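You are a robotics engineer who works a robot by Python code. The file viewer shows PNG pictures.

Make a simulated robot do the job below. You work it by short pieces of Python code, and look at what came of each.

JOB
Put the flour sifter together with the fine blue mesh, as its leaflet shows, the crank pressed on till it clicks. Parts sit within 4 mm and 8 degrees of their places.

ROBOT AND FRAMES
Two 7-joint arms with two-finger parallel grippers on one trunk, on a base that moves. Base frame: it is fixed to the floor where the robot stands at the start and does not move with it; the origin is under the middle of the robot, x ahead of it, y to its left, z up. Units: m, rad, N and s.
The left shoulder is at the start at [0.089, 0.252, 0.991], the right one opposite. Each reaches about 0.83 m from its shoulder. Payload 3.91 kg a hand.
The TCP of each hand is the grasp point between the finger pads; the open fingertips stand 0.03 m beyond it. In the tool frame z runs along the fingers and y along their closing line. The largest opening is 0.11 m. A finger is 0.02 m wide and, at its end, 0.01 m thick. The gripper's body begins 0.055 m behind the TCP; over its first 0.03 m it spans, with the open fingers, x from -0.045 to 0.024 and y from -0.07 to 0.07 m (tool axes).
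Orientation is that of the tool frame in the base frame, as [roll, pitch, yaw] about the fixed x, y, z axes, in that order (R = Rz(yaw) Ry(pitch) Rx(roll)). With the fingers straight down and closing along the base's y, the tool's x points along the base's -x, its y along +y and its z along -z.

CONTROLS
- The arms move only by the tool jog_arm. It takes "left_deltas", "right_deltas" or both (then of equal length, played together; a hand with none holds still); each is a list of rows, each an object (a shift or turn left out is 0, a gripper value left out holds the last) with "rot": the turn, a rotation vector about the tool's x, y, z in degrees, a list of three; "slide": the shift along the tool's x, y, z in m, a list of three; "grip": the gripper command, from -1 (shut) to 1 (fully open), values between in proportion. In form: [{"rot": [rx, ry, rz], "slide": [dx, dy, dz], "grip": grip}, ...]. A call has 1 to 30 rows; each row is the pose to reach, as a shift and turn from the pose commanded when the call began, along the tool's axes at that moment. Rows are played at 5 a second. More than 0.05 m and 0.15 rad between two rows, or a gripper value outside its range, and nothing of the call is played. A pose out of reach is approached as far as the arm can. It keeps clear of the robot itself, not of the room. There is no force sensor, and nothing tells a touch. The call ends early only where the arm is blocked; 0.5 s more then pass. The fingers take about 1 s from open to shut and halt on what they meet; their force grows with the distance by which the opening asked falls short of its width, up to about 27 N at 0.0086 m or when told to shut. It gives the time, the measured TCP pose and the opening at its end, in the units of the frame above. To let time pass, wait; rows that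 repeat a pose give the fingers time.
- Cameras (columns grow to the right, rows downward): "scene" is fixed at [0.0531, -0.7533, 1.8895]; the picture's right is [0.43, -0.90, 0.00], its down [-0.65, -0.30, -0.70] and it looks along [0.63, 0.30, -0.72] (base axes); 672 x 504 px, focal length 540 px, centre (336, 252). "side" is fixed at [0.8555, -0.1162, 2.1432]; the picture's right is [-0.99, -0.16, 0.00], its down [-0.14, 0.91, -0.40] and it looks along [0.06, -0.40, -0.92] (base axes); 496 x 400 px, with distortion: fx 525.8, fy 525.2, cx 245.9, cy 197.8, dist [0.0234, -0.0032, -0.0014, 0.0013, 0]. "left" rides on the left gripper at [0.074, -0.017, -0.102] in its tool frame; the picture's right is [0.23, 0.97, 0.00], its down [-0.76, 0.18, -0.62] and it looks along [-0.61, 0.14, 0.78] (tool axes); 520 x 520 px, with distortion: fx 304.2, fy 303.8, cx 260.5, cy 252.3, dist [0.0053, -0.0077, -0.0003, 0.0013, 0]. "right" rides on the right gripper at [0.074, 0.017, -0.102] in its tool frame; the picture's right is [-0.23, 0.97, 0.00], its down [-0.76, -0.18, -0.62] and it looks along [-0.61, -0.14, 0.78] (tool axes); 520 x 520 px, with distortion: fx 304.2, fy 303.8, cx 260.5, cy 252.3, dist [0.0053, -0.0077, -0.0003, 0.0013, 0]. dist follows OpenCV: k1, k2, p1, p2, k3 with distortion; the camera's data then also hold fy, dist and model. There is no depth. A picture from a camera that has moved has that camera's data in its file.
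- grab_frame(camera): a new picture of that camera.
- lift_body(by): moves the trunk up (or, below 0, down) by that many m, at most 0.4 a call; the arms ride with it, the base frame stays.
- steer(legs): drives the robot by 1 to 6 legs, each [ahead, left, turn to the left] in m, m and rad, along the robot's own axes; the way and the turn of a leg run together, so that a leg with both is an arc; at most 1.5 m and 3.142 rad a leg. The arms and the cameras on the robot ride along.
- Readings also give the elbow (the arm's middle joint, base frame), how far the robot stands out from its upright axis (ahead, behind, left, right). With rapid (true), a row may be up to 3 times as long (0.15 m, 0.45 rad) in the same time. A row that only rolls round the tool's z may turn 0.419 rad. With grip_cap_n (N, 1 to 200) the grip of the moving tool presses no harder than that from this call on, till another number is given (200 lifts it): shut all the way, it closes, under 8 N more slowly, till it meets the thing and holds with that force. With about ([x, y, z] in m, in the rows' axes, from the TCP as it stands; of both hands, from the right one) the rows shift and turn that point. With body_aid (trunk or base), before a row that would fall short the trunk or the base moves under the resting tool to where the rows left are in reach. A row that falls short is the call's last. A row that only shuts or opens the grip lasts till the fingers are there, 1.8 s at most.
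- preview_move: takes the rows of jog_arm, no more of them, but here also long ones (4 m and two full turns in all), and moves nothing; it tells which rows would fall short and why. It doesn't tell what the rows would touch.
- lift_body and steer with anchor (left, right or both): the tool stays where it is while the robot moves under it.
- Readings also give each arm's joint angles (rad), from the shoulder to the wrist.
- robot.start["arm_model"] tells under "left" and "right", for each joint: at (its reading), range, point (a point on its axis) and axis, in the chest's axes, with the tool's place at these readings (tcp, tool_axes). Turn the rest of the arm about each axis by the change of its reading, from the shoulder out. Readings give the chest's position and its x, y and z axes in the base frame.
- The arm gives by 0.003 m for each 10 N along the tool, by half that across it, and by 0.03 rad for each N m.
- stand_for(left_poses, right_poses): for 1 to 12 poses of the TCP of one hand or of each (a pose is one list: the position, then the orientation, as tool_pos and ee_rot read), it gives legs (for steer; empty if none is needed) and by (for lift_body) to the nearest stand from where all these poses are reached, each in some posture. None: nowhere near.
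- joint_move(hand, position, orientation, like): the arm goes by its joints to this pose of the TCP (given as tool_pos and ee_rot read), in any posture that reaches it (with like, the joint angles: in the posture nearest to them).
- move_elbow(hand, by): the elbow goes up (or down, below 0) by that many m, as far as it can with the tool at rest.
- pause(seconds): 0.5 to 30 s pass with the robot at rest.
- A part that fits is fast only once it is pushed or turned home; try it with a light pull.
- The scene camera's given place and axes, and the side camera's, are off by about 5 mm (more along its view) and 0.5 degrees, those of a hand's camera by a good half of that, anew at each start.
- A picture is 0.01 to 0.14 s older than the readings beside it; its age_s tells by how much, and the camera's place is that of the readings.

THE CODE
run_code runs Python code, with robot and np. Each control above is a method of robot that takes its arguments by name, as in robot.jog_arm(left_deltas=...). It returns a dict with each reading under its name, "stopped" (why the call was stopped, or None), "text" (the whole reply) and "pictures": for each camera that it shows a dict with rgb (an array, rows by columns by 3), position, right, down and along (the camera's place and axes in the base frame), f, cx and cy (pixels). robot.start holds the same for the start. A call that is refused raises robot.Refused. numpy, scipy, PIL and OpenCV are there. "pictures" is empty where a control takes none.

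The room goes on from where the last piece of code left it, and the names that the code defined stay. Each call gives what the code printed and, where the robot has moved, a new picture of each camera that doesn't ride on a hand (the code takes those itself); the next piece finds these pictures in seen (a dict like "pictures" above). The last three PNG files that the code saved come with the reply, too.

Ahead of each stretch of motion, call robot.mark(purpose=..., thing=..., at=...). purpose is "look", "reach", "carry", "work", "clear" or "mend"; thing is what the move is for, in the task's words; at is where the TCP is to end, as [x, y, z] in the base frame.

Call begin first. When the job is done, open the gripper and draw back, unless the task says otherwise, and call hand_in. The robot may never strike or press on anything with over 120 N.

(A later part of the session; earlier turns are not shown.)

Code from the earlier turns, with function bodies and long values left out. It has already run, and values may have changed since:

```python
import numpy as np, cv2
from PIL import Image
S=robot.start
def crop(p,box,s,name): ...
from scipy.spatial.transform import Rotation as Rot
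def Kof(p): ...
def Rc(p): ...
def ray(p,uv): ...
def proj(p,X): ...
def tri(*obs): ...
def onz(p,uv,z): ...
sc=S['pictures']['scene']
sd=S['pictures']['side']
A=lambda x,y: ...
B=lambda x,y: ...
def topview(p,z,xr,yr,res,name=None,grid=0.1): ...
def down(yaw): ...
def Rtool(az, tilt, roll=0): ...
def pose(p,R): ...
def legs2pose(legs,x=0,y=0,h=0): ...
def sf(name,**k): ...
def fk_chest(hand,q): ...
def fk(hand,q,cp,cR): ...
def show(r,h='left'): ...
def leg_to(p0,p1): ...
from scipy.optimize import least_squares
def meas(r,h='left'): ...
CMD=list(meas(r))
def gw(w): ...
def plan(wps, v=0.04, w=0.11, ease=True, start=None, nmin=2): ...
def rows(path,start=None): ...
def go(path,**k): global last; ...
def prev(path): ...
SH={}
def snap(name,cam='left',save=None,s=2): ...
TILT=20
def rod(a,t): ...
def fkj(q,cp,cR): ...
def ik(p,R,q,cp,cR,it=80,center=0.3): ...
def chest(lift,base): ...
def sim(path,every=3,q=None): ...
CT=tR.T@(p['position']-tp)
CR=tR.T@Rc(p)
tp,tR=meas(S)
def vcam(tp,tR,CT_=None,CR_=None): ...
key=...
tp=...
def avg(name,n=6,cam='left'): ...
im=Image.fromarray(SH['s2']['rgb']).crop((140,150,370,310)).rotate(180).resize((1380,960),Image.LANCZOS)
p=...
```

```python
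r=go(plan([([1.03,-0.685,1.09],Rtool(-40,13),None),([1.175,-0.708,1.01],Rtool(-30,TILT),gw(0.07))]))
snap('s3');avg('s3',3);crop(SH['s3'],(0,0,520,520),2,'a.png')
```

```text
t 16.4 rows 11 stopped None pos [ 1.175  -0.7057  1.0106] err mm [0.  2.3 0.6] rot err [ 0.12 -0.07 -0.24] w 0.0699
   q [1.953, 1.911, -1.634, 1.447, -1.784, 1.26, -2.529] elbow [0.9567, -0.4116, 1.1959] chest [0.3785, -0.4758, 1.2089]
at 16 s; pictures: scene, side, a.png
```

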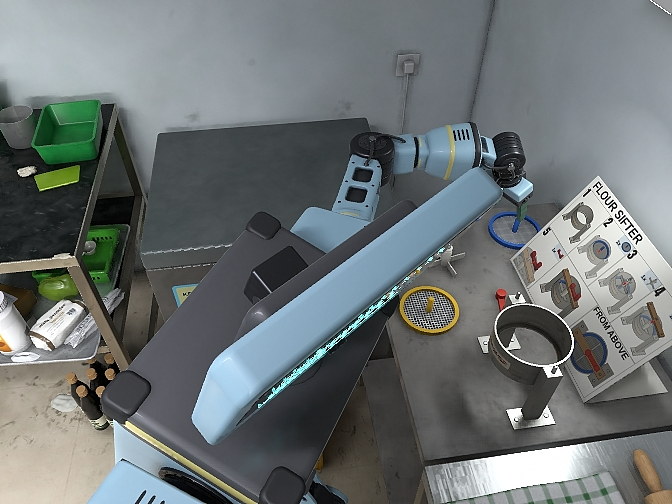

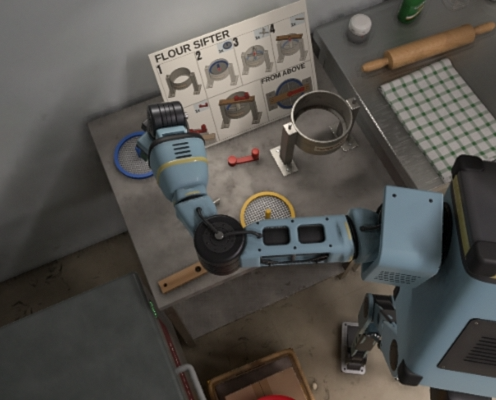

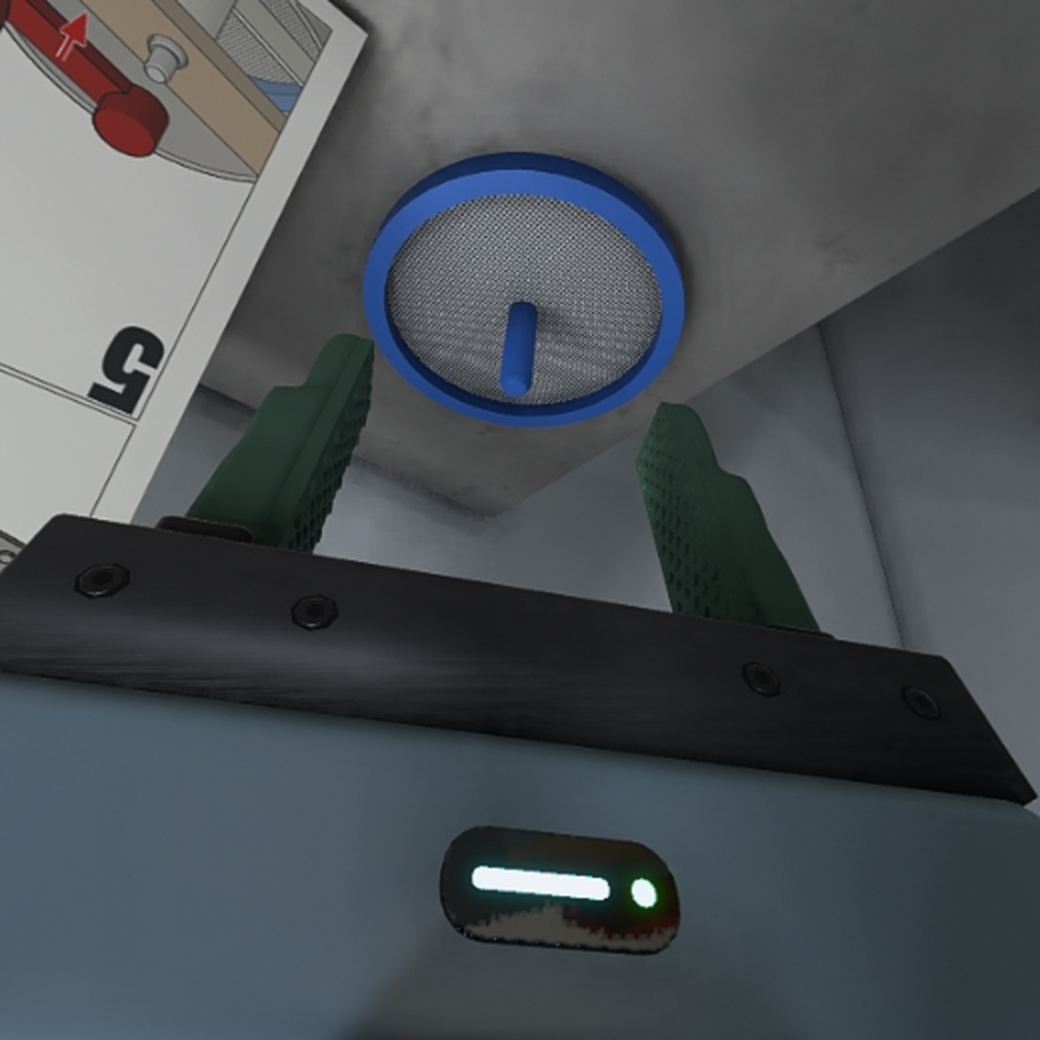

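```python
crop(SH['s3'],(170,65,355,225),7,'a.png')
crop(sc,(480,200,550,260),14,'b.png')
crop(sd,(105,120,175,190),14,'c.png')
p=SH['s3'];print((p['tR'].T@(p['position']-p['tp'])).round(4),Rot.from_matrix(CR.T@p['tR'].T@Rc(p)).as_rotvec(degrees=True).round(3))
```

```text
[ 0.0733 -0.0163 -0.1013] [-0.076  0.059 -0.064]
at 16 s; pictures: a.png, b.png, c.png
```

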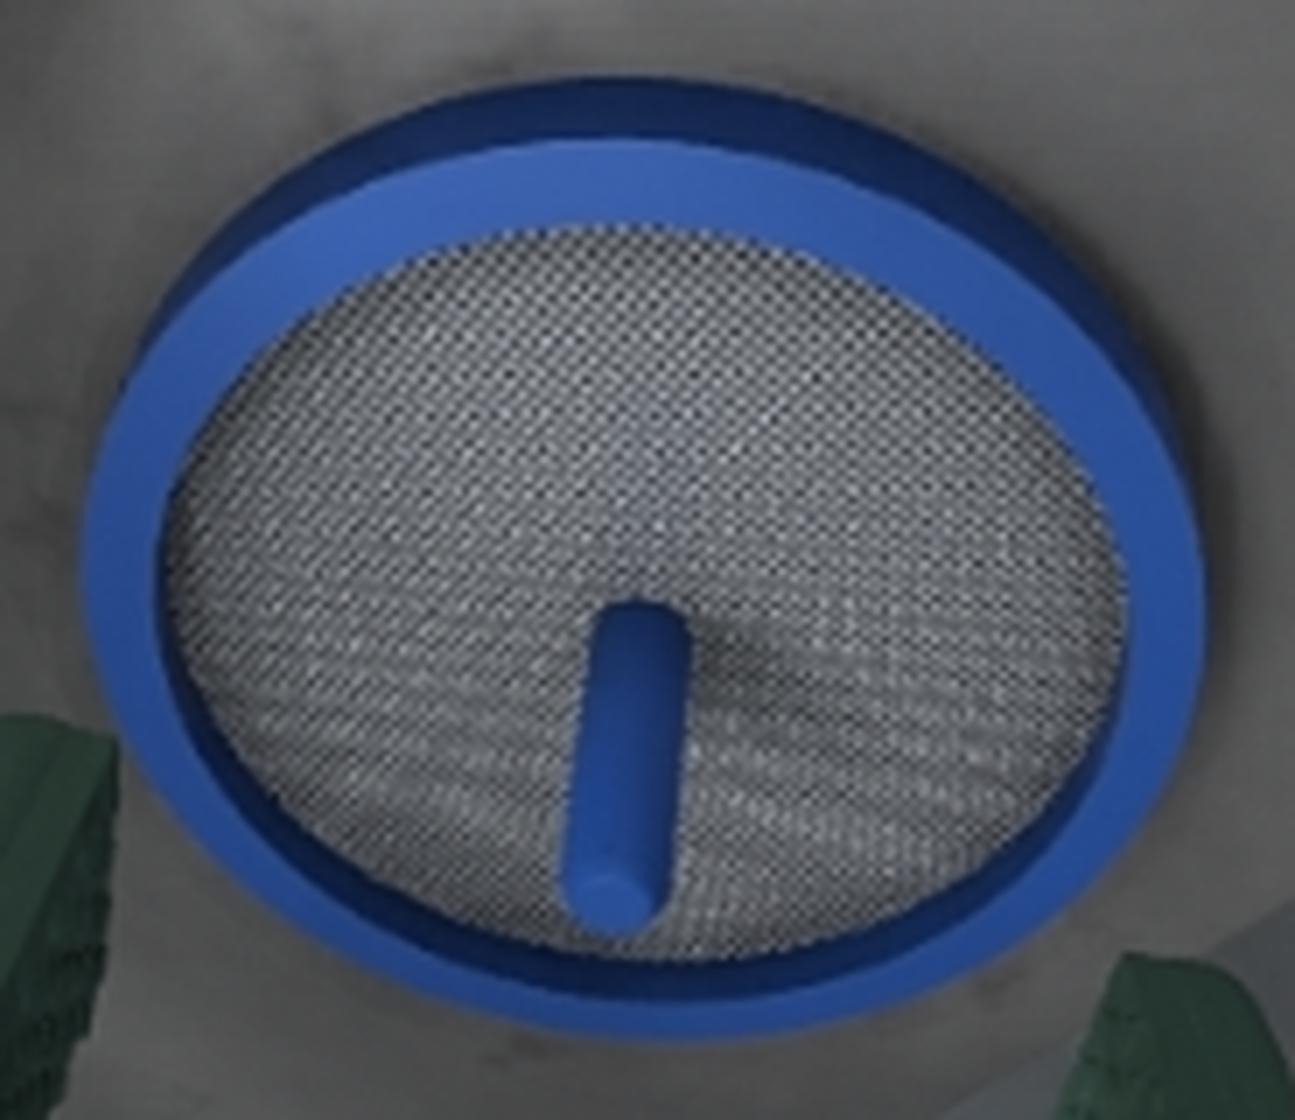

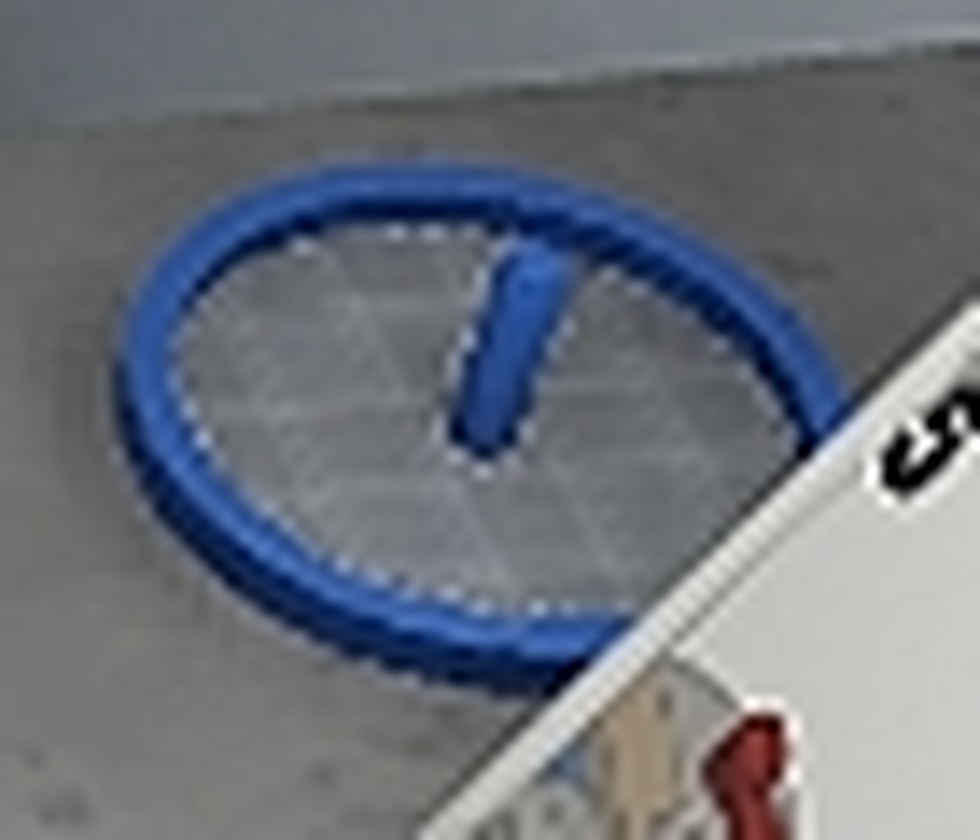

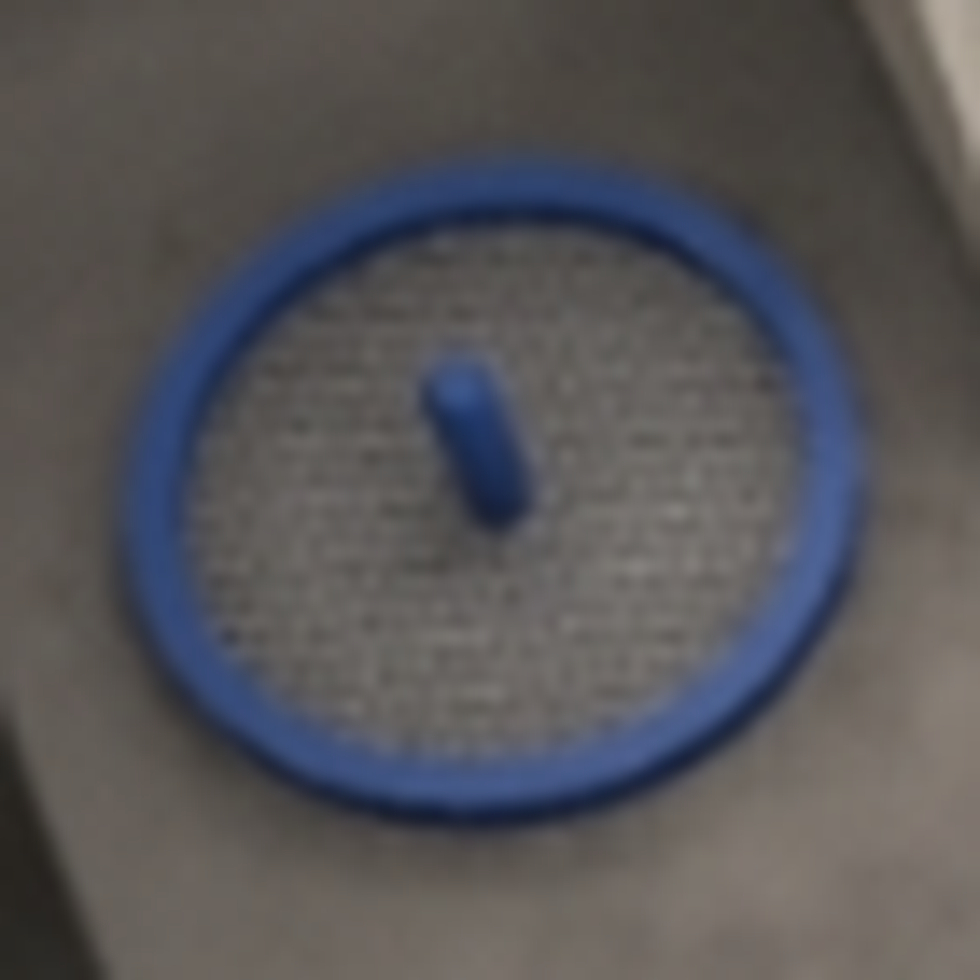

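```python
SH['sc']=sc;SH['sd']=sd
def C(x0,y0,s): return lambda x,y:(x0+x/s-.5,y0+y/s-.5)
OBS=[];COBS=[]
def ob(cam,f,d,sig=0.5):
    for k,xy in d.items(): OBS.append((cam,k,f(*xy),sig))
def cob(cam,f,k,l,sig=0.5):
    for xy in l: COBS.append((cam,k,f(*xy),sig))
ob('sc',A,{'barh1':(117,260),'barc':(150,349),'barh2':(186,445),'agtop':(398,319),'pin1':(676,532),'pin2':(822,829),'knob':(604,530),'leafbl':(640,398),'leaftl':(993,63),'ag1':(301,417),'ag2':(459,373),'ag3':(339,335),'ag4':(423,457),'yeltop':(324,553),'f2a':(655,1077),'f2b':(624,997),'f2c':(822,1055),'b2':(665,1038),'b1':(541,732),'f1a':(506,709)},0.7)
ob('sd',B,{'barh1':(341,1140),'barc':(472,1076),'barh2':(600,1013),'agtop':(477,801),'pin1':(840,503),'pin2':(1100,399),'knob':(702,605),'hub':(607,641),'leafbl':(415,626),'leaftl':(273,218),'ag1':(536,912),'ag2':(437,778),'ag3':(413,893),'ag4':(558,796),'yeltop':(752,843),'f1a':(818,702),'f1b':(759,599)},0.7)
ob('sc',C(480,200,14),{'peg':(535,265)});ob('sd',C(105,120,14),{'peg':(455,385)})
ob('s1',C(150,20,4),{'f2a':(146,85),'f2b':(299,103),'b2':(210,146),'pin2':(96,523),'f1a':(935,207),'b1':(857,244),'p1a':(923,523),'p1b':(1026,541),'p1c':(968,665),'p1d':(872,652),'pin1':(978,638),'hub':(1144,577)})
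ob('s1',C(0,0,2),{'leafbl':(960,423)},0.8)
ob('s2',C(130,70,7),{'p1a':(168,135),'p1b':(411,220),'p1c':(367,516),'p1d':(146,442),'pin1':(240,428),'f1b':(643,237),'knob':(912,397),'hub':(1230,533)})
ob('s2',C(0,0,2),{'f1a':(489,24),'b1':(442,38),'b2':(36,33),'leafbl':(711,417)},0.8)
ob('s2',C(390,20,8),{'agtop':(822,895),'ag3':(848,155),'ag4':(148,592),'ag2':(958,718)} if 0 else {'agtop':(822,895),'ag1':(848,155),'ag4':(148,592),'ag3':(958,718),'ag2':(327,1050)})
ob('s3',C(170,65,7),{'peg':(613,902)});ob('s3',C(0,0,2),{'leafbl':(366,32)},0.8)
cob('s3',C(170,65,7),'mo',[(620,139),(300,222),(81,560),(210,858),(680,1042),(1100,880),(1206,620),(1000,262)])
cob('s3',C(170,65,7),'mi',[(620,225),(330,305),(155,570),(280,852),(660,1001),(1040,862),(1131,610),(950,325)])
cob('s3',C(170,65,7),'mb',[(630,76),(400,125),(860,120),(1050,250)])
cob('sd',C(105,120,14),'mi',[(520,207),(183,520),(460,765),(808,450)],0.8)
cob('sc',C(480,200,14),'mi',[(420,205),(172,380),(540,618),(700,292)],0.8)
cob('s1',C(150,20,4),'ro',[(560,116),(183,475),(530,828),(916,450),(800,198),(290,730),(800,720),(300,225)])
cob('s1',C(150,20,4),'ri',[(560,141),(203,480),(530,815),(896,450),(300,715),(790,705)])
cob('s2',C(130,70,7),'ro',[(147,250),(125,10),(105,480)])
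cob('s2',C(130,70,7),'ri',[(105,250),(82,10),(60,480)])
cob('s2',C(0,0,2),'ro',[(160,350),(60,335),(265,60)],0.8)
cob('s1',C(150,20,4),'lo',[(240,410),(265,530),(832,380),(815,260),(520,686),(380,640)])
cob('s1',C(150,20,4),'li',[(283,400),(298,500),(792,380),(775,290),(520,652),(700,180),(370,185)],1.0)
cob('s2',C(0,0,2),'lo',[(200,272),(100,243),(20,180)],1.2)
cob('sc',A,'ri',[(705,580),(585,660),(770,818),(890,725)],0.9)
cob('sd',B,'ri',[(960,368),(853,465),(975,565),(1084,465)],0.9)
CIRC={'mo':('m',[1.244,-0.74,0.877,0.07]),'mi':('m',[1.244,-0.74,0.877,0.06]),'mb':('m',[1.244,-0.74,0.865,0.07]),'ro':('r',[0.78,-0.838,1.03,0.076]),'ri':('r',[0.78,-0.838,1.03,0.073]),'lo':('r',[0.78,-0.838,0.97,0.073]),'li':('r',[0.78,-0.838,0.97,0.065])}
TIES=[('mo','mi',2),('mo','mb',3),('ro','ri',2),('lo','li',2),('ri','lo',3)]
def corr(p,d):
    c=dict(p);R=Rc(p);c['position']=np.array(p['position'])+R@d[:3];M=R@Rot.from_rotvec(d[3:]).as_matrix();c['right'],c['down'],c['along']=M.T;return c
EXTRA=[]
def BA(verbose=True,sp=0.0004,sr=0.0008):
    global CAM,PT,CI,DH
    cams=sorted({o[0] for o in OBS+COBS});names=sorted({o[1] for o in OBS});cn=[k for k in CIRC if any(o[1]==k for o in COBS)]
    names=[n for n in names if len({o[0] for o in OBS if o[1]==n})>1]
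    x0=np.r_[np.zeros(6+6*len(cams)),np.concatenate([tri(*[(SH[o[0]],o[2]) for o in OBS if o[1]==n])[0] for n in names]),np.concatenate([CIRC[k][1] for k in cn])]
    def nrm(p,uv): return cv2.undistortPoints(np.array([[uv]],float),Kof(p),np.array(p.get('dist',np.zeros(5)),float))[0,0]
    O=[(o[0],o[1],nrm(SH[o[0]],o[2]),o[3]/SH[o[0]]['f']) for o in OBS if o[1] in names]
    CO=[(o[0],o[1],nrm(SH[o[0]],o[2]),o[3]/SH[o[0]]['f']) for o in COBS]
    R0={c:Rc(SH[c]) for c in cams}
    def un(x):
        cs={}
        for i,c in enumerate(cams):
            d=x[6+6*i:12+6*i]+(0 if c[:2] in('sc','sd') else x[:6]);cs[c]=(SH[c]['position']+R0[c]@d[:3],R0[c]@Rot.from_rotvec(d[3:]).as_matrix(),d)
        k=6+6*len(cams);P=dict(zip(names,x[k:k+3*len(names)].reshape(-1,3)));Q=dict(zip(cn,x[k+3*len(names):].reshape(-1,4)));return cs,P,Q
    def res(x):
        cs,P,Q=un(x);r=[]
        for c,n,m,s in O:
            v=(P[n]-cs[c][0])@cs[c][1];r+=[(v[0]/v[2]-m[0])/s,(v[1]/v[2]-m[1])/s]
        for c,n,m,s in CO:
            v=cs[c][1]@np.array([m[0],m[1],1]);q=Q[n];t=(q[2]-cs[c][0][2])/v[2];X=cs[c][0]+t*v;d=X[:2]-q[:2];L=np.hypot(*d);nn=np.r_[d/L,0];nn[2]=-(nn[:2]@v[:2])/v[2]
            r.append((L-q[3])/(t*np.linalg.norm((nn@cs[c][1])[:2]))/s)
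        r+=list(x[:3]/0.002)+list(x[3:6]/0.004)
        for i,c in enumerate(cams):
            d=x[6+6*i:12+6*i]
            r+=list(d[:3]/np.array([.005,.005,.008]))+list(d[3:]/0.008) if c[:2] in('sc','sd') else list(d[:3]/sp)+list(d[3:]/sr)
        for i,a in enumerate(cn):
            for b in cn[:i]:
                if CIRC[a][0]==CIRC[b][0]: r+=list((Q[a][:2]-Q[b][:2])/1e-4);break
        for a,b,j in TIES:
            if a in Q and b in Q:r.append((Q[a][j]-Q[b][j])/1e-4)
        for f in EXTRA: r+=list(f(P,Q,cs,x[:6]))
        return np.array(r)
    s=least_squares(res,x0,loss='soft_l1',x_scale=0.001,max_nfev=30);cs,PT,CI=un(s.x);DH=s.x[:6]
    CAM={c:corr(SH[c],cs[c][2]) for c in cams}
    sd_=np.sqrt(np.diag(np.linalg.pinv(s.jac.T@s.jac)));_,sP,sQ=un(sd_)
    if verbose:
        rr=res(s.x);print('rms',np.sqrt(np.mean(rr**2)).round(2),'mount mm',(DH[:3]*1e3).round(1),'deg',np.degrees(DH[3:]).round(2),'+-',(sd_[:3]*1e3).round(1),np.degrees(sd_[3:6]).round(2))
        for i,c in enumerate(cams):print(' ',c,(s.x[6+6*i:9+6*i]*1e3).round(1),np.degrees(s.x[9+6*i:12+6*i]).round(2))
        print('big:',[(o[0],o[1],rr[2*i:2*i+2].round(1).tolist()) for i,o in enumerate(O) if np.abs(rr[2*i:2*i+2]).max()>2],[(o[0],o[1],round(rr[2*len(O)+i],1)) for i,o in enumerate(CO) if abs(rr[2*len(O)+i])>2])
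        for n in names:print(' ',n,PT[n].round(4),(sP[n]*1e3).round(1))
        for n in cn:print(' ',n,CI[n].round(4),(sQ[n]*1e3).round(1))
BA()
```

```text
rms 6.47 mount mm [ 1.1  0.1 -0.3] deg [-0.18 -0.01  0.07] +- [2.  1.8 1.9] [0.18 0.16 0.14]
  s1 [0.2 0.1 0. ] [-0.03  0.03 -0.01]
  s2 [-0.2 -0.  -0. ] [ 0.02 -0.03  0.01]
  s3 [ 0.1 -0.  -0. ] [0.01 0.   0.  ]
  sc [-2.4  3.3 -7.9] [0.22 0.21 0.04]
  sd [-0.9  0.4 -1.6] [-0.35 -0.2  -0.05]
big: [('sc', 'knob', [3.0, 0.7]), ('sc', 'b2', [0.6, 11.2]), ('sd', 'knob', [10.7, -5.6]), ('s1', 'b2', [2.8, 2.1]), ('s1', 'p1b', [0.1, -2.4]), ('s2', 'b2', [-0.2, -103.5])] [('s3', 'mb', np.float64(-2.4)), ('s1', 'ri', np.float64(-3.5)), ('s1', 'lo', np.float64(2.9)), ('s1', 'lo', np.float64(-3.5)), ('s1', 'li', np.float64(3.7))]
  ag1 [ 1.015  -0.5582  0.8735] [2.5 2.  3.5]
  ag2 [ 1.0963 -0.64    0.8748] [3.1 2.2 3.8]
  ag3 [ 1.0952 -0.5579  0.8757] [2.9 2.1 3.5]
  ag4 [ 1.0156 -0.6401  0.8731] [2.7 2.1 3.9]
  agtop [ 1.0551 -0.5989  0.9465] [2.7 2.  3.2]
  b1 [ 0.8478 -0.7602  0.8598] [2.2 2.2 3.5]
  b2 [ 0.6896 -0.8732  0.8287] [3.4 4.  7.6]
  barc [ 1.0349 -0.4461  0.8698] [3.  2.3 4.5]
  barh1 [ 1.1066 -0.3934  0.8707] [3.3 2.3 4.7]
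  barh2 [ 0.9629 -0.4988  0.8701] [2.8 2.3 4.3]
  f1a [ 0.857  -0.7393  0.8591] [2.3 2.2 3.8]
  f1b [ 0.9056 -0.8107  0.8651] [2.9 4.1 9.5]
  f2a [ 0.6666 -0.8661  0.856 ] [2.2 2.6 4.1]
  f2b [ 0.7016 -0.8407  0.8599] [2.2 2.5 4.3]
  hub [ 1.0021 -0.7586  0.8726] [2.7 2.4 3.6]
  knob [ 0.9201 -0.7626  0.9617] [2.7 2.5 5.1]
  leafbl [ 1.1358 -0.7531  0.8632] [2.4 2.4 3.1]
  leaftl [ 1.2192 -0.881   1.1225] [3.6 3.2 3.5]
  p1a [ 0.8413 -0.7847  1.0216] [2.  2.1 2.4]
  p1b [ 0.8594 -0.7723  1.0224] [2.1 2.1 2.4]
  p1c [ 0.8765 -0.7971  1.0222] [2.1 2.2 2.4]
  p1d [ 0.8582 -0.8095  1.0215] [2.1 2.2 2.4]
  peg [ 1.2546 -0.7406  0.9048] [3.5 2.5 3.2]
  pin1 [ 0.86   -0.7902  1.0399] [2.  2.1 2.3]
  pin2 [ 0.7107 -0.8892  1.0382] [2.1 2.6 3.2]
  yeltop [ 0.8834 -0.6129  0.9071] [2.6 2.4 4. ]
  mo [ 1.2532 -0.7397  0.8698  0.0704] [3.4 2.4 3.6 1. ]
  mi [ 1.2531 -0.7396  0.8697  0.0615] [3.4 2.4 3.6 0.8]
  mb [ 1.2532 -0.7397  0.8584  0.0704] [3.4 2.4 3.8 1. ]
  ro [ 0.7855 -0.8395  1.0207  0.0758] [2.  2.2 2.3 0.4]
  ri [ 0.7855 -0.8395  1.0207  0.0721] [2.  2.2 2.3 0.4]
  lo [ 0.7855 -0.8395  0.9599  0.0721] [2.  2.2 2.6 0.4]
  li [ 0.7855 -0.8394  0.9599  0.063 ] [2.  2.2 2.6 0.6]
at 16 s; pictures: none, as the robot has not moved
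```

```python
OBS[:]=[(c,'hub' if (c,n)==('sc','knob') else n,uv,s) for c,n,uv,s in OBS if (c,n)!=('s2','b2')]
BA()
CT=np.array([0.0738,-0.017,-0.1022]);
CR=Rot.from_matrix([SH[k]['tR'].T@Rc(SH[k]) for k in ('s0','s1','s2','s3')]).mean().as_matrix()
def toolcam(d=None):
    c=vcam(np.zeros(3),np.eye(3));return corr(c,DH if d is None else d)
def overlay(p,lines,box,s,name,dots=()):
    im=np.array(Image.fromarray(p['rgb']).crop(box).resize((int((box[2]-box[0])*s),int((box[3]-box[1])*s)),Image.LANCZOS))
    for L,col in lines:
        uv=(np.array(L)+.5-box[:2])*s;cv2.polylines(im,[np.round((uv-.5)*16).astype(np.int32)],False,col,1,cv2.LINE_AA,4)
    for L,col in dots:
        for q in (np.atleast_2d(L)+.5-box[:2])*s: cv2.circle(im,tuple(np.round((q-.5)*16).astype(int)),24,col,-1,cv2.LINE_AA,4)
    Image.fromarray(im).save(name)
def fingers(w,d=None):
    tc=toolcam(d);return [(proj(tc,[[0.01,s*w/2,-0.03],[0.01,s*w/2,0.03],[-0.01,s*w/2,0.03],[-0.01,s*w/2,-0.03]]),(255,255,0)) for s in(-1,1)]
overlay(SH['s3'],fingers(0.0699,np.zeros(6)),(130,150,390,320),5,'a.png')
overlay(SH['s1'],fingers(0.1102,np.zeros(6)),(60,140,440,330),3.6,'b.png')
```

```text
rms 0.7 mount mm [ 0.7 -0.  -0.5] deg [-0.23  0.04  0.1 ] +- [1.8 1.8 2. ] [0.18 0.16 0.14]
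  s1 [ 0.2  0.1 -0.1] [-0.02  0.02 -0.  ]
  s2 [-0.3 -0.1  0.1] [ 0.   -0.02  0.  ]
  s3 [ 0.1 -0.  -0. ] [0.01 0.01 0.  ]
  sc [-2.1  3.9 -4.3] [0.24 0.23 0.  ]
  sd [-1.4  0.7 -0.7] [-0.34 -0.18 -0.01]
big: [('s1', 'p1b', [0.1, -2.1])] [('s3', 'mb', np.float64(-2.5)), ('s1', 'ri', np.float64(-3.5)), ('s2', 'ro', np.float64(2.1)), ('s2', 'ri', np.float64(2.1)), ('s1', 'lo', np.float64(2.8)), ('s1', 'lo', np.float64(-3.6)), ('s1', 'li', np.float64(3.7))]
  ag1 [ 1.015  -0.5583  0.8737] [2.5 2.  3.6]
  ag2 [ 1.0963 -0.6401  0.8752] [3.1 2.1 3.8]
  ag3 [ 1.0952 -0.558   0.8761] [2.9 2.  3.5]
  ag4 [ 1.0156 -0.6402  0.8733] [2.7 2.  3.9]
  agtop [ 1.0551 -0.599   0.9466] [2.8 1.9 3.2]
  b1 [ 0.8477 -0.7602  0.8605] [2.2 2.1 3.5]
  b2 [ 0.6884 -0.8653  0.8611] [2.2 2.5 4.2]
  barc [ 1.0351 -0.4464  0.8698] [3.  2.2 4.5]
  barh1 [ 1.1068 -0.3938  0.8705] [3.3 2.3 4.7]
  barh2 [ 0.9632 -0.4991  0.8702] [2.8 2.2 4.3]
  f1a [ 0.857  -0.7393  0.8597] [2.2 2.1 3.7]
  f1b [ 0.9058 -0.8111  0.8647] [2.8 4.  9.4]
  f2a [ 0.6666 -0.8655  0.8581] [2.2 2.5 4.1]
  f2b [ 0.7015 -0.8403  0.862 ] [2.1 2.4 4.3]
  hub [ 1.0018 -0.7585  0.8736] [2.8 2.2 3.6]
  knob [ 0.9412 -0.7817  0.8988] [2.9 3.  6.6]
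  leafbl [ 1.1355 -0.753   0.8639] [2.4 2.3 3.1]
  leaftl [ 1.2186 -0.8804  1.1228] [3.6 3.1 3.5]
  p1a [ 0.8411 -0.7847  1.022 ] [2.  2.  2.4]
  p1b [ 0.8592 -0.7724  1.0229] [2.  2.  2.5]
  p1c [ 0.8763 -0.7971  1.0227] [2.1 2.1 2.5]
  p1d [ 0.8581 -0.8095  1.0219] [2.1 2.1 2.5]
  peg [ 1.2541 -0.7405  0.9054] [3.5 2.3 3.3]
  pin1 [ 0.8597 -0.7902  1.0404] [2.  2.  2.4]
  pin2 [ 0.7104 -0.8885  1.0396] [2.1 2.5 3.2]
  yeltop [ 0.8836 -0.6129  0.9074] [2.6 2.3 4. ]
  mo [ 1.2528 -0.7396  0.8703  0.0703] [3.4 2.3 3.6 1. ]
  mi [ 1.2527 -0.7396  0.8703  0.0614] [3.4 2.3 3.6 0.8]
  mb [ 1.2528 -0.7396  0.8589  0.0703] [3.4 2.3 3.8 1. ]
  ro [ 0.7853 -0.8394  1.0211  0.0758] [2.  2.1 2.4 0.4]
  ri [ 0.7853 -0.8394  1.0211  0.0721] [2.  2.1 2.4 0.4]
  lo [ 0.7853 -0.8394  0.9604  0.0721] [2.  2.1 2.7 0.4]
  li [ 0.7853 -0.8394  0.9604  0.063 ] [2.  2.1 2.7 0.6]
at 16 s; pictures: a.png, b.png
```

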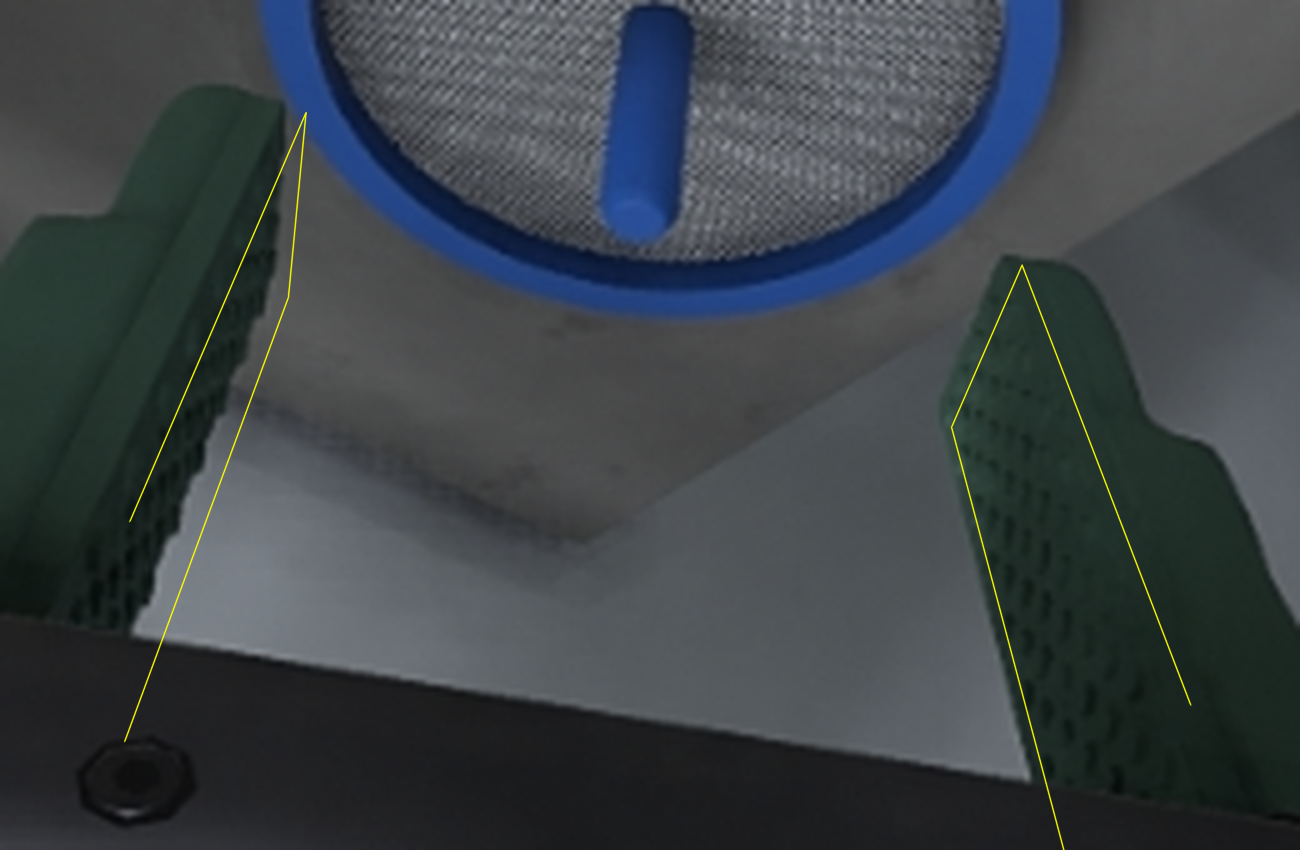

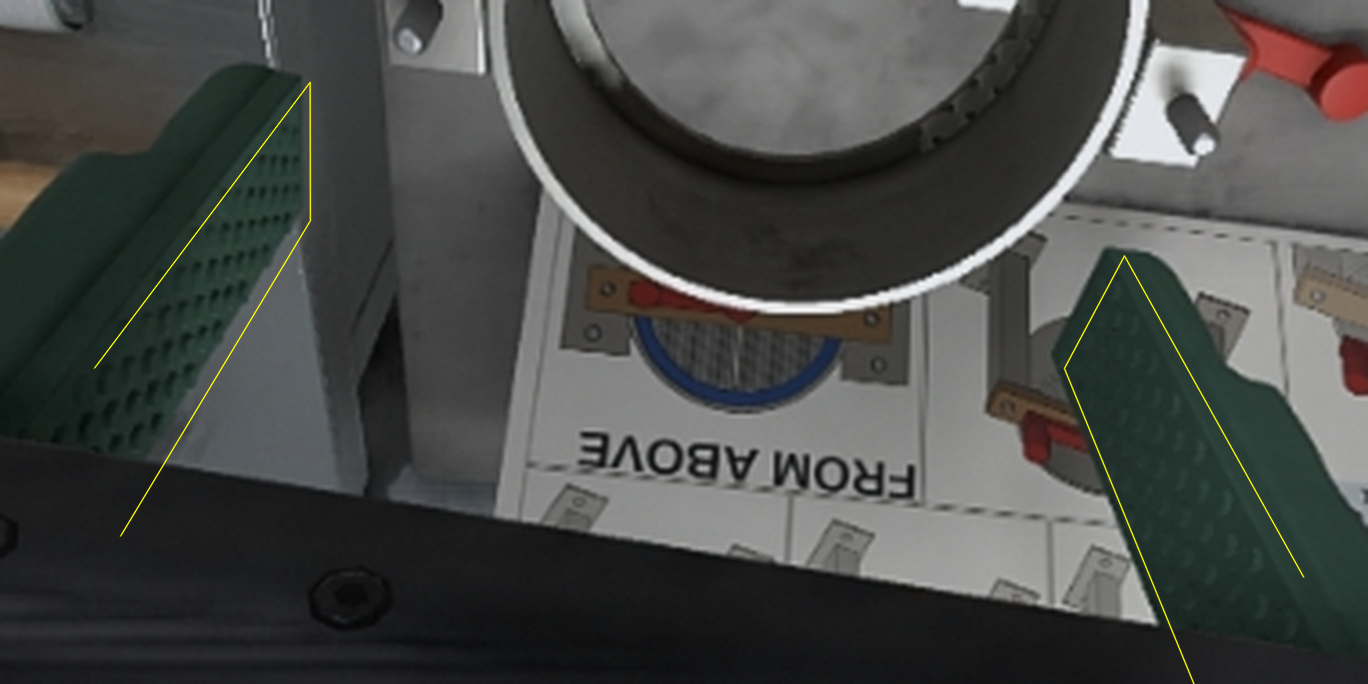

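```python
f3=C(130,150,5);f1=C(60,140,3.6)
FO=[(f3(283,101),1,-0.03495),(f3(272,275),-1,-0.03495),(f3(1003,255),1,0.03495),(f3(940,408),-1,0.03495),(f1(301,76),1,-0.0551),(f1(301,203),-1,-0.0551),(f1(1107,248),1,0.0551),(f1(1052,353),-1,0.0551)]
def fres(d,hw=0.0095,z=0.03,dy=0):
    return (proj(toolcam(d),[[sx*hw,y+np.sign(y)*dy,z] for uv,sx,y in FO])-np.array([f[0] for f in FO])).ravel()
s=least_squares(lambda x:np.r_[fres(x[:6],x[6],x[7],x[8])/0.4,x[:3]/0.002,x[3:6]/0.004,(x[6]-0.01)/0.001,(x[7]-0.03)/0.0005,x[8]/0.0004],np.r_[np.zeros(6),0.01,0.03,0],x_scale=0.001)
print((s.x*1e3).round(2),fres(s.x[:6],*s.x[6:]).round(1))
HW,ZT,DY=s.x[6:]
EXTRA[:]=[lambda P,Q,cs,d:fres(d,HW,ZT,DY)/1.0]
BA()
def tool(name):
    c=SH[name];R=Rc(c)@CR.T;return np.array(c['position'])-R@CT,R
for k in ('s1','s2','s3'):print(k,tool(k)[0].round(4),SH[k]['tp'])
```

```text
[ 1.76  1.89 -2.6  -0.52 -0.06 -0.57  9.43 30.2   0.65] [ 0.8  0.2 -0.  -0.2 -0.2  0.  -0.4 -0.3 -0.4 -0.2 -0.1  0.3  0.2  0.1
  0.3  0.1]
rms 0.69 mount mm [ 1.5  1.3 -2.6] deg [-0.22  0.07  0.01] +- [0.5 0.5 0.6] [0.18 0.16 0.11]
  s1 [ 0.2  0.1 -0.1] [-0.01  0.02 -0.  ]
  s2 [-0.4 -0.1  0.1] [ 0.   -0.02  0.  ]
  s3 [0.1 0.  0. ] [0.   0.01 0.  ]
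  sc [-1.3  2.3 -3.8] [ 0.24  0.18 -0.06]
  sd [-1.4  0.6 -0.7] [-0.33 -0.16 -0.09]
big: [('s1', 'p1b', [0.1, -2.1])] [('s3', 'mb', np.float64(-2.5)), ('s1', 'ri', np.float64(-3.5)), ('s2', 'ro', np.float64(2.0)), ('s2', 'ri', np.float64(2.1)), ('s1', 'lo', np.float64(2.9)), ('s1', 'lo', np.float64(-3.6)), ('s1', 'li', np.float64(3.8))]
  ag1 [ 1.0143 -0.5575  0.8767] [1.6 1.1 2.8]
  ag2 [ 1.0955 -0.639   0.8781] [2.3 1.  3.1]
  ag3 [ 1.0943 -0.5571  0.879 ] [2.  1.1 2.7]
  ag4 [ 1.015  -0.6392  0.8763] [1.8 0.9 3.2]
  agtop [ 1.0544 -0.598   0.9494] [1.9 0.9 2.4]
  b1 [ 0.8477 -0.7592  0.8635] [1.1 1.  2.7]
  b2 [ 0.6887 -0.8643  0.8642] [1.1 1.4 3.4]
  barc [ 1.0342 -0.4459  0.8726] [2.4 1.7 3.9]
  barh1 [ 1.1057 -0.3933  0.8733] [2.7 1.8 4.1]
  barh2 [ 0.9625 -0.4985  0.873 ] [2.2 1.6 3.7]
  f1a [ 0.8569 -0.7383  0.8626] [1.2 1.  3. ]
  f1b [ 0.9057 -0.8098  0.8679] [2.  3.5 9.1]
  f2a [ 0.667  -0.8646  0.8613] [1.1 1.4 3.3]
  f2b [ 0.7017 -0.8394  0.8652] [1.  1.3 3.6]
  hub [ 1.0014 -0.7573  0.8765] [1.8 1.  2.8]
  knob [ 0.941  -0.7804  0.9019] [2.1 2.2 6.2]
  leafbl [ 1.1347 -0.7516  0.8669] [1.  1.  2.2]
  leaftl [ 1.218  -0.8786  1.1251] [2.8 2.2 2.9]
  p1a [ 0.8412 -0.7836  1.0247] [0.7 0.7 1.4]
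  p1b [ 0.8592 -0.7713  1.0255] [0.7 0.7 1.5]
  p1c [ 0.8764 -0.796   1.0253] [0.8 0.8 1.5]
  p1d [ 0.8582 -0.8084  1.0246] [0.7 0.8 1.4]
  peg [ 1.2531 -0.739   0.908 ] [2.5 1.2 2.5]
  pin1 [ 0.8598 -0.7891  1.043 ] [0.7 0.7 1.3]
  pin2 [ 0.7108 -0.8875  1.0423] [0.7 1.5 2.4]
  yeltop [ 0.8833 -0.6122  0.9102] [2.  1.6 3.4]
  mo [ 1.2517 -0.7381  0.873   0.0701] [2.4 1.2 2.9 0.9]
  mi [ 1.2516 -0.7381  0.873   0.0613] [2.4 1.2 2.9 0.8]
  mb [ 1.2517 -0.7381  0.8617  0.0701] [2.4 1.2 3.1 1. ]
  ro [ 0.7855 -0.8384  1.0238  0.0757] [0.6 0.8 1.2 0.3]
  ri [ 0.7855 -0.8384  1.0238  0.072 ] [0.6 0.8 1.2 0.3]
  lo [ 0.7855 -0.8384  0.9631  0.072 ] [0.6 0.8 1.8 0.3]
  li [ 0.7855 -0.8383  0.9631  0.0629] [0.6 0.8 1.8 0.6]
s1 [ 0.7496 -0.8295  1.1694] [ 0.7488 -0.8295  1.1686]
s2 [ 0.9    -0.7422  1.1339] [ 0.8988 -0.7432  1.1344]
s3 [ 1.1761 -0.7055  1.0099] [ 1.175  -0.7057  1.0106]
at 16 s; pictures: none, as the robot has not moved
```

```python
def sync(name):
    CMD[0],CMD[1]=tool(name)
sync('s3')
Rg=Rtool(-28,TILT);pg=np.array([1.252,-0.7383,0.895])-0.014*Rg[:,2]
robot.mark(purpose='reach',thing='blue mesh',at=pg.tolist())
pa=plan([(pg-0.05*Rg[:,2],Rg,gw(0.045)),(pg,Rg,gw(0.04))],v=0.025);prev(pa)
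r=go(pa)
snap('s4');avg('s4',3);crop(SH['s4'],(0,0,520,520),2,'a.png');print(tool('s4')[0],pg)
```

```text
every row is in reach
t 18.4 rows 8 stopped None pos [ 1.2471 -0.7368  0.9089] err mm [-0.7 -0.7  0.7] rot err [-0.02  0.27  0.47] w 0.0411
   q [1.787, 1.569, -1.941, 0.848, -1.361, 0.881, -2.77] elbow [0.9636, -0.521, 1.187] chest [0.3785, -0.4758, 1.2089]
[ 1.24805121 -0.73781371  0.90996469] [ 1.2477722  -0.73605204  0.9081557 ]
at 18 s; pictures: scene, side, a.png
```

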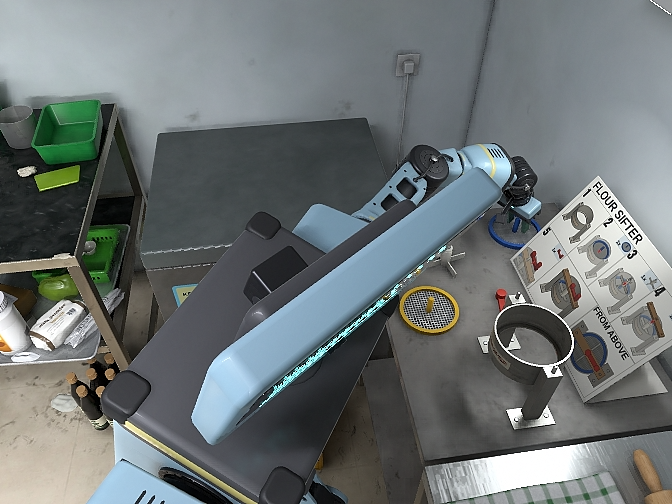

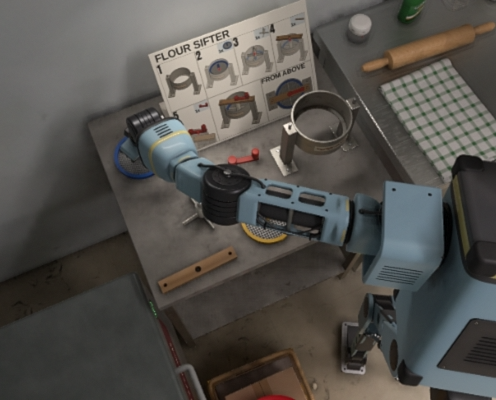

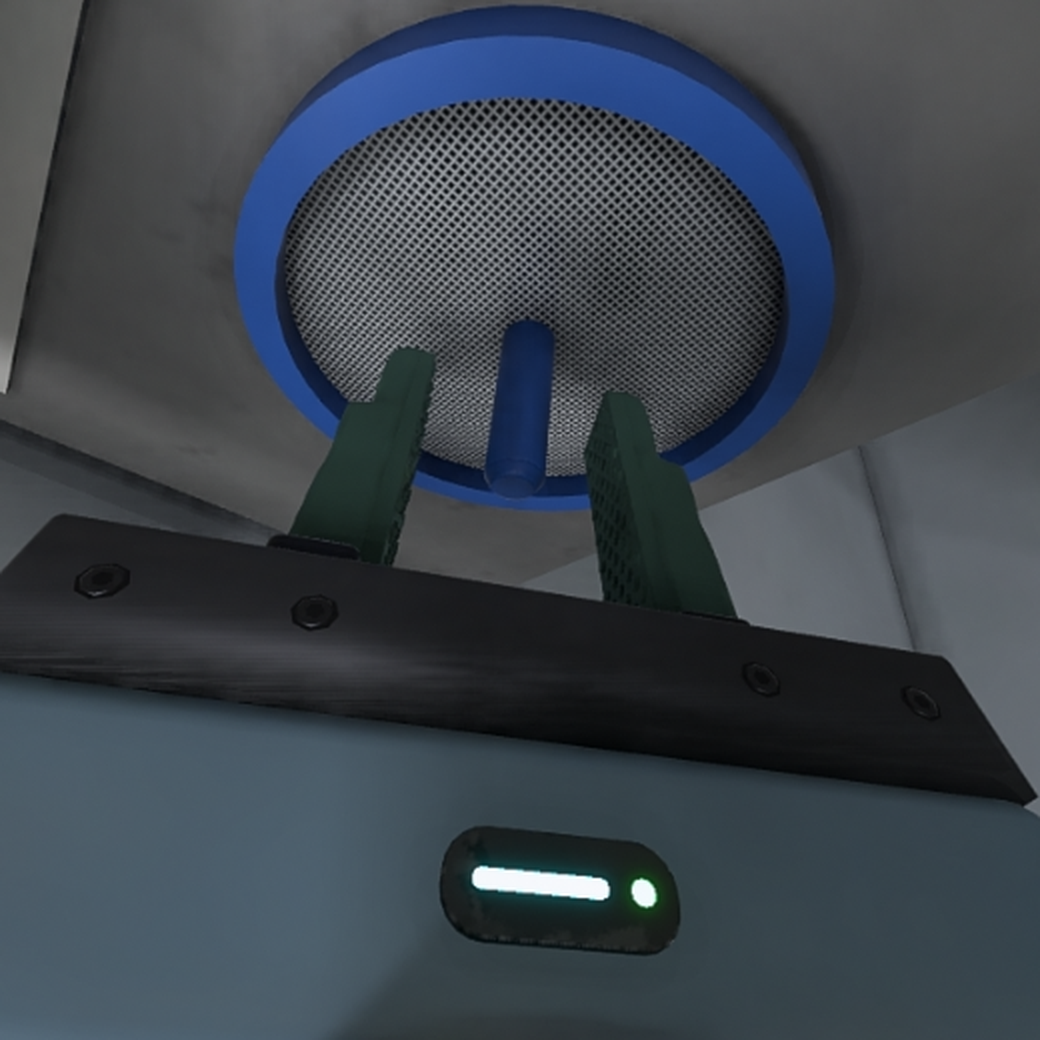

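```python
from scipy.ndimage import map_coordinates, gaussian_filter
def circ(q,a0=0,a1=360,n=73):
    a=np.radians(np.linspace(a0,a1,n));return np.c_[q[0]+q[3]*np.cos(a),q[1]+q[3]*np.sin(a),np.full(n,q[2])]
def cam(name): return CAM[name] if name in CAM else corr(SH[name],DH)
def edges(img,uv,nrm,rng=3,sign=0,minG=4,sig=0.6):
    out=[];t=np.arange(-rng-1,rng+1.01,0.1);I=gaussian_filter(img.astype(float),sig)
    for q,n in zip(uv,nrm):
        if not(3<q[0]<img.shape[1]-4 and 3<q[1]<img.shape[0]-4): out.append(None);continue
        tg=np.array([-n[1],n[0]]);pr=0
        for o in(-1,0,1):
            P=q+t[:,None]*n+o*tg;pr=pr+map_coordinates(I,[P[:,1],P[:,0]],order=3,mode='nearest',prefilter=True)/3
        g=np.gradient(pr,t);g=np.abs(g) if sign==0 else g*sign
        g=g[10:-10];i=np.argmax(g)
        out.append(q+t[10:-10][i]*n if g[i]>minG and 0<i<len(g)-1 else None)
    return out
def cedges(c,img,q,a0,a1,n,**k):
    uv=proj(c,circ(q,a0,a1,n));q2=np.array(q,float);q2[3]+=0.001;d=proj(c,circ(q2,a0,a1,n))-uv
    tg=proj(c,circ(q,a0+.5,a1+.5,n))-uv;nn=np.c_[-tg[:,1],tg[:,0]];nn/=np.linalg.norm(nn,axis=1)[:,None];nn*=np.sign((nn*d).sum(1))[:,None]
    return [e for e in edges(img,uv,nn,**k) if e is not None]
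def blue(p): x=p['rgb'].astype(float);return x[...,2]-x[...,0]
def gray(p): return p['rgb'].astype(float).mean(2)
COBS[:]=[o for o in COBS if o[0][:2] in('sc','sd')]
dots={}
def addc(name,k,img,a0,a1,n,sig_=0.4,**kw):
    E=cedges(cam(name),img,CI[k],a0,a1,n,**kw);dots.setdefault(name,[]).extend(E)
    for e in E: COBS.append((name,k,tuple(e),sig_))
for nm in('s3','s4'):
    b=blue(SH[nm]);g=SH[nm]['rgb'][...,2]
    addc(nm,'mo',b,-28-110,-28-55,5,sign=-1,rng=5);addc(nm,'mo',b,-28+55,-28+110,5,sign=-1,rng=5);addc(nm,'mo',b,-28-20,-28+20,4,sign=-1,rng=4)
    addc(nm,'mo',g,152-35,152+35,7,sign=-1,rng=5)
    addc(nm,'mb',b,152-40,152+40,7,sign=-1,rng=5)
    addc(nm,'mi',b,152-50,152+50,9,sign=1,rng=5)
g=gray(SH['s1'])
addc('s1','ro',g,-56-100,-56+100,12,sign=-1,rng=2,minG=12);addc('s1','ri',g,-56-110,-56+110,13,sign=1,rng=2,minG=12)
addc('s1','ro',g,124-60,124+60,8,sign=-1,rng=2);addc('s1','ri',g,124-12,124+12,2,sign=1,rng=2)
addc('s1','lo',g,185,235,5,sign=-1,rng=3);addc('s1','lo',g,35,65,4,sign=-1,rng=3);addc('s1','lo',g,-80,-45,3,sign=1,rng=3,minG=1.5,sig_=0.8)
addc('s1','li',g,-90,-20,5,sign=-1,rng=3);addc('s1','li',g,170,205,3,sign=1,rng=3);addc('s1','li',g,75,100,3,sign=1,rng=3)
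g=gray(SH['s2'])
addc('s2','ro',g,50,75,4,sign=-1,rng=2,minG=12);addc('s2','ri',g,-55,75,10,sign=1,rng=2,minG=12);addc('s2','ro',g,-10,15,3,sign=-1,rng=2,minG=12)
addc('s2','li',g,-110,-10,6,sign=-1,rng=4)
ob('s4',C(0,0,2),{'peg':(516,484)})
BA()
for nm,fn,box,s in(('s4','a.png',(100,0,440,280),3.5),('s1','b.png',(150,20,460,250),4),('s2','c.png',(0,0,240,200),4.5)):
    overlay(SH[nm],[(proj(cam(nm),circ(CI[k])),(255,255,0)) for k in CI if k[0]=='m' and nm=='s4' or k[0]!='m' and nm!='s4'],box,s,fn,dots=[(dots[nm],(255,0,0))])
```

```text
rms 0.69 mount mm [ 1.6  1.9 -3.5] deg [-0.09  0.03 -0.02] +- [0.4 0.3 0.6] [0.09 0.1  0.08]
  s1 [0.3 0.  0. ] [-0.02  0.02  0.02]
  s2 [-0.5  0.1 -0.3] [ 0.01 -0.03 -0.04]
  s3 [-0.1  0.   0.2] [-0. -0.  0.]
  s4 [-0.  -0.1 -1.9] [0.01 0.01 0.02]
  sc [-0.7  0.7 -1.9] [ 0.2   0.16 -0.03]
  sd [-0.2  1.4  3.1] [-0.24 -0.11 -0.24]
big: [('sd', 'knob', [2.1, -0.7]), ('sd', 'f1b', [2.6, -1.8])] [('s4', 'mo', np.float64(3.1)), ('s1', 'ro', np.float64(4.6)), ('s1', 'li', np.float64(-3.0)), ('s2', 'li', np.float64(-2.8)), ('s2', 'li', np.float64(3.7)), ('s2', 'li', np.float64(2.2))]
  ag1 [ 1.0112 -0.5583  0.8809] [1.6 1.1 2.7]
  ag2 [ 1.0914 -0.639   0.8826] [2.3 0.9 3. ]
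  ag3 [ 1.0905 -0.5578  0.883 ] [2.1 1.1 2.7]
  ag4 [ 1.0116 -0.6393  0.8812] [1.8 0.8 3.2]
  agtop [ 1.0511 -0.5985  0.953 ] [1.9 0.9 2.4]
  b1 [ 0.8462 -0.7585  0.8662] [1.  0.8 2.8]
  b2 [ 0.688  -0.8631  0.8669] [0.9 1.2 3.4]
  barc [ 1.0303 -0.4469  0.8776] [2.4 1.7 3.8]
  barh1 [ 1.1013 -0.3945  0.8781] [2.7 1.7 4. ]
  barh2 [ 0.959  -0.4993  0.8781] [2.2 1.6 3.7]
  f1a [ 0.855  -0.7378  0.8666] [1.3 0.8 3.3]
  f1b [ 0.8981 -0.7986  0.9   ] [ 5.8  9.9 28.1]
  f2a [ 0.6664 -0.8633  0.864 ] [0.9 1.2 3.3]
  f2b [ 0.701  -0.8383  0.8678] [0.9 1.1 3.6]
  hub [ 0.9989 -0.7567  0.8796] [1.7 0.8 2.7]
  knob [ 0.9345 -0.7752  0.9193] [ 4.3  3.9 12.5]
  leafbl [ 1.1336 -0.7513  0.8679] [1.  0.8 2. ]
  leaftl [ 1.2144 -0.8771  1.1276] [2.9 2.1 2.9]
  p1a [ 0.8403 -0.7831  1.0263] [0.7 0.7 1.5]
  p1b [ 0.8583 -0.7708  1.0271] [0.8 0.7 1.5]
  p1c [ 0.8754 -0.7954  1.0268] [0.9 0.8 1.5]
  p1d [ 0.8572 -0.8078  1.0261] [0.8 0.8 1.5]
  peg [ 1.2495 -0.7375  0.911 ] [2.2 0.9 1.8]
  pin1 [ 0.8589 -0.7885  1.0445] [0.8 0.7 1.3]
  pin2 [ 0.7103 -0.8862  1.0445] [0.7 1.4 2.4]
  yeltop [ 0.8804 -0.6124  0.9151] [2.2 1.6 3.5]
  mo [ 1.2499 -0.738   0.8742  0.0697] [2.  0.8 2.  0.7]
  mi [ 1.2499 -0.738   0.8742  0.0609] [2.  0.8 2.  0.6]
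  mb [ 1.2499 -0.738   0.8627  0.0697] [2.  0.8 2.2 0.7]
  ro [ 0.7847 -0.8377  1.0258  0.0755] [0.6 0.7 1.2 0.3]
  ri [ 0.7846 -0.8377  1.0258  0.0719] [0.6 0.8 1.2 0.3]
  lo [ 0.7847 -0.8377  0.9622  0.072 ] [0.6 0.8 1.6 0.4]
  li [ 0.7847 -0.8376  0.9621  0.0623] [0.6 0.8 1.6 0.3]
at 18 s; pictures: a.png, b.png, c.png
```

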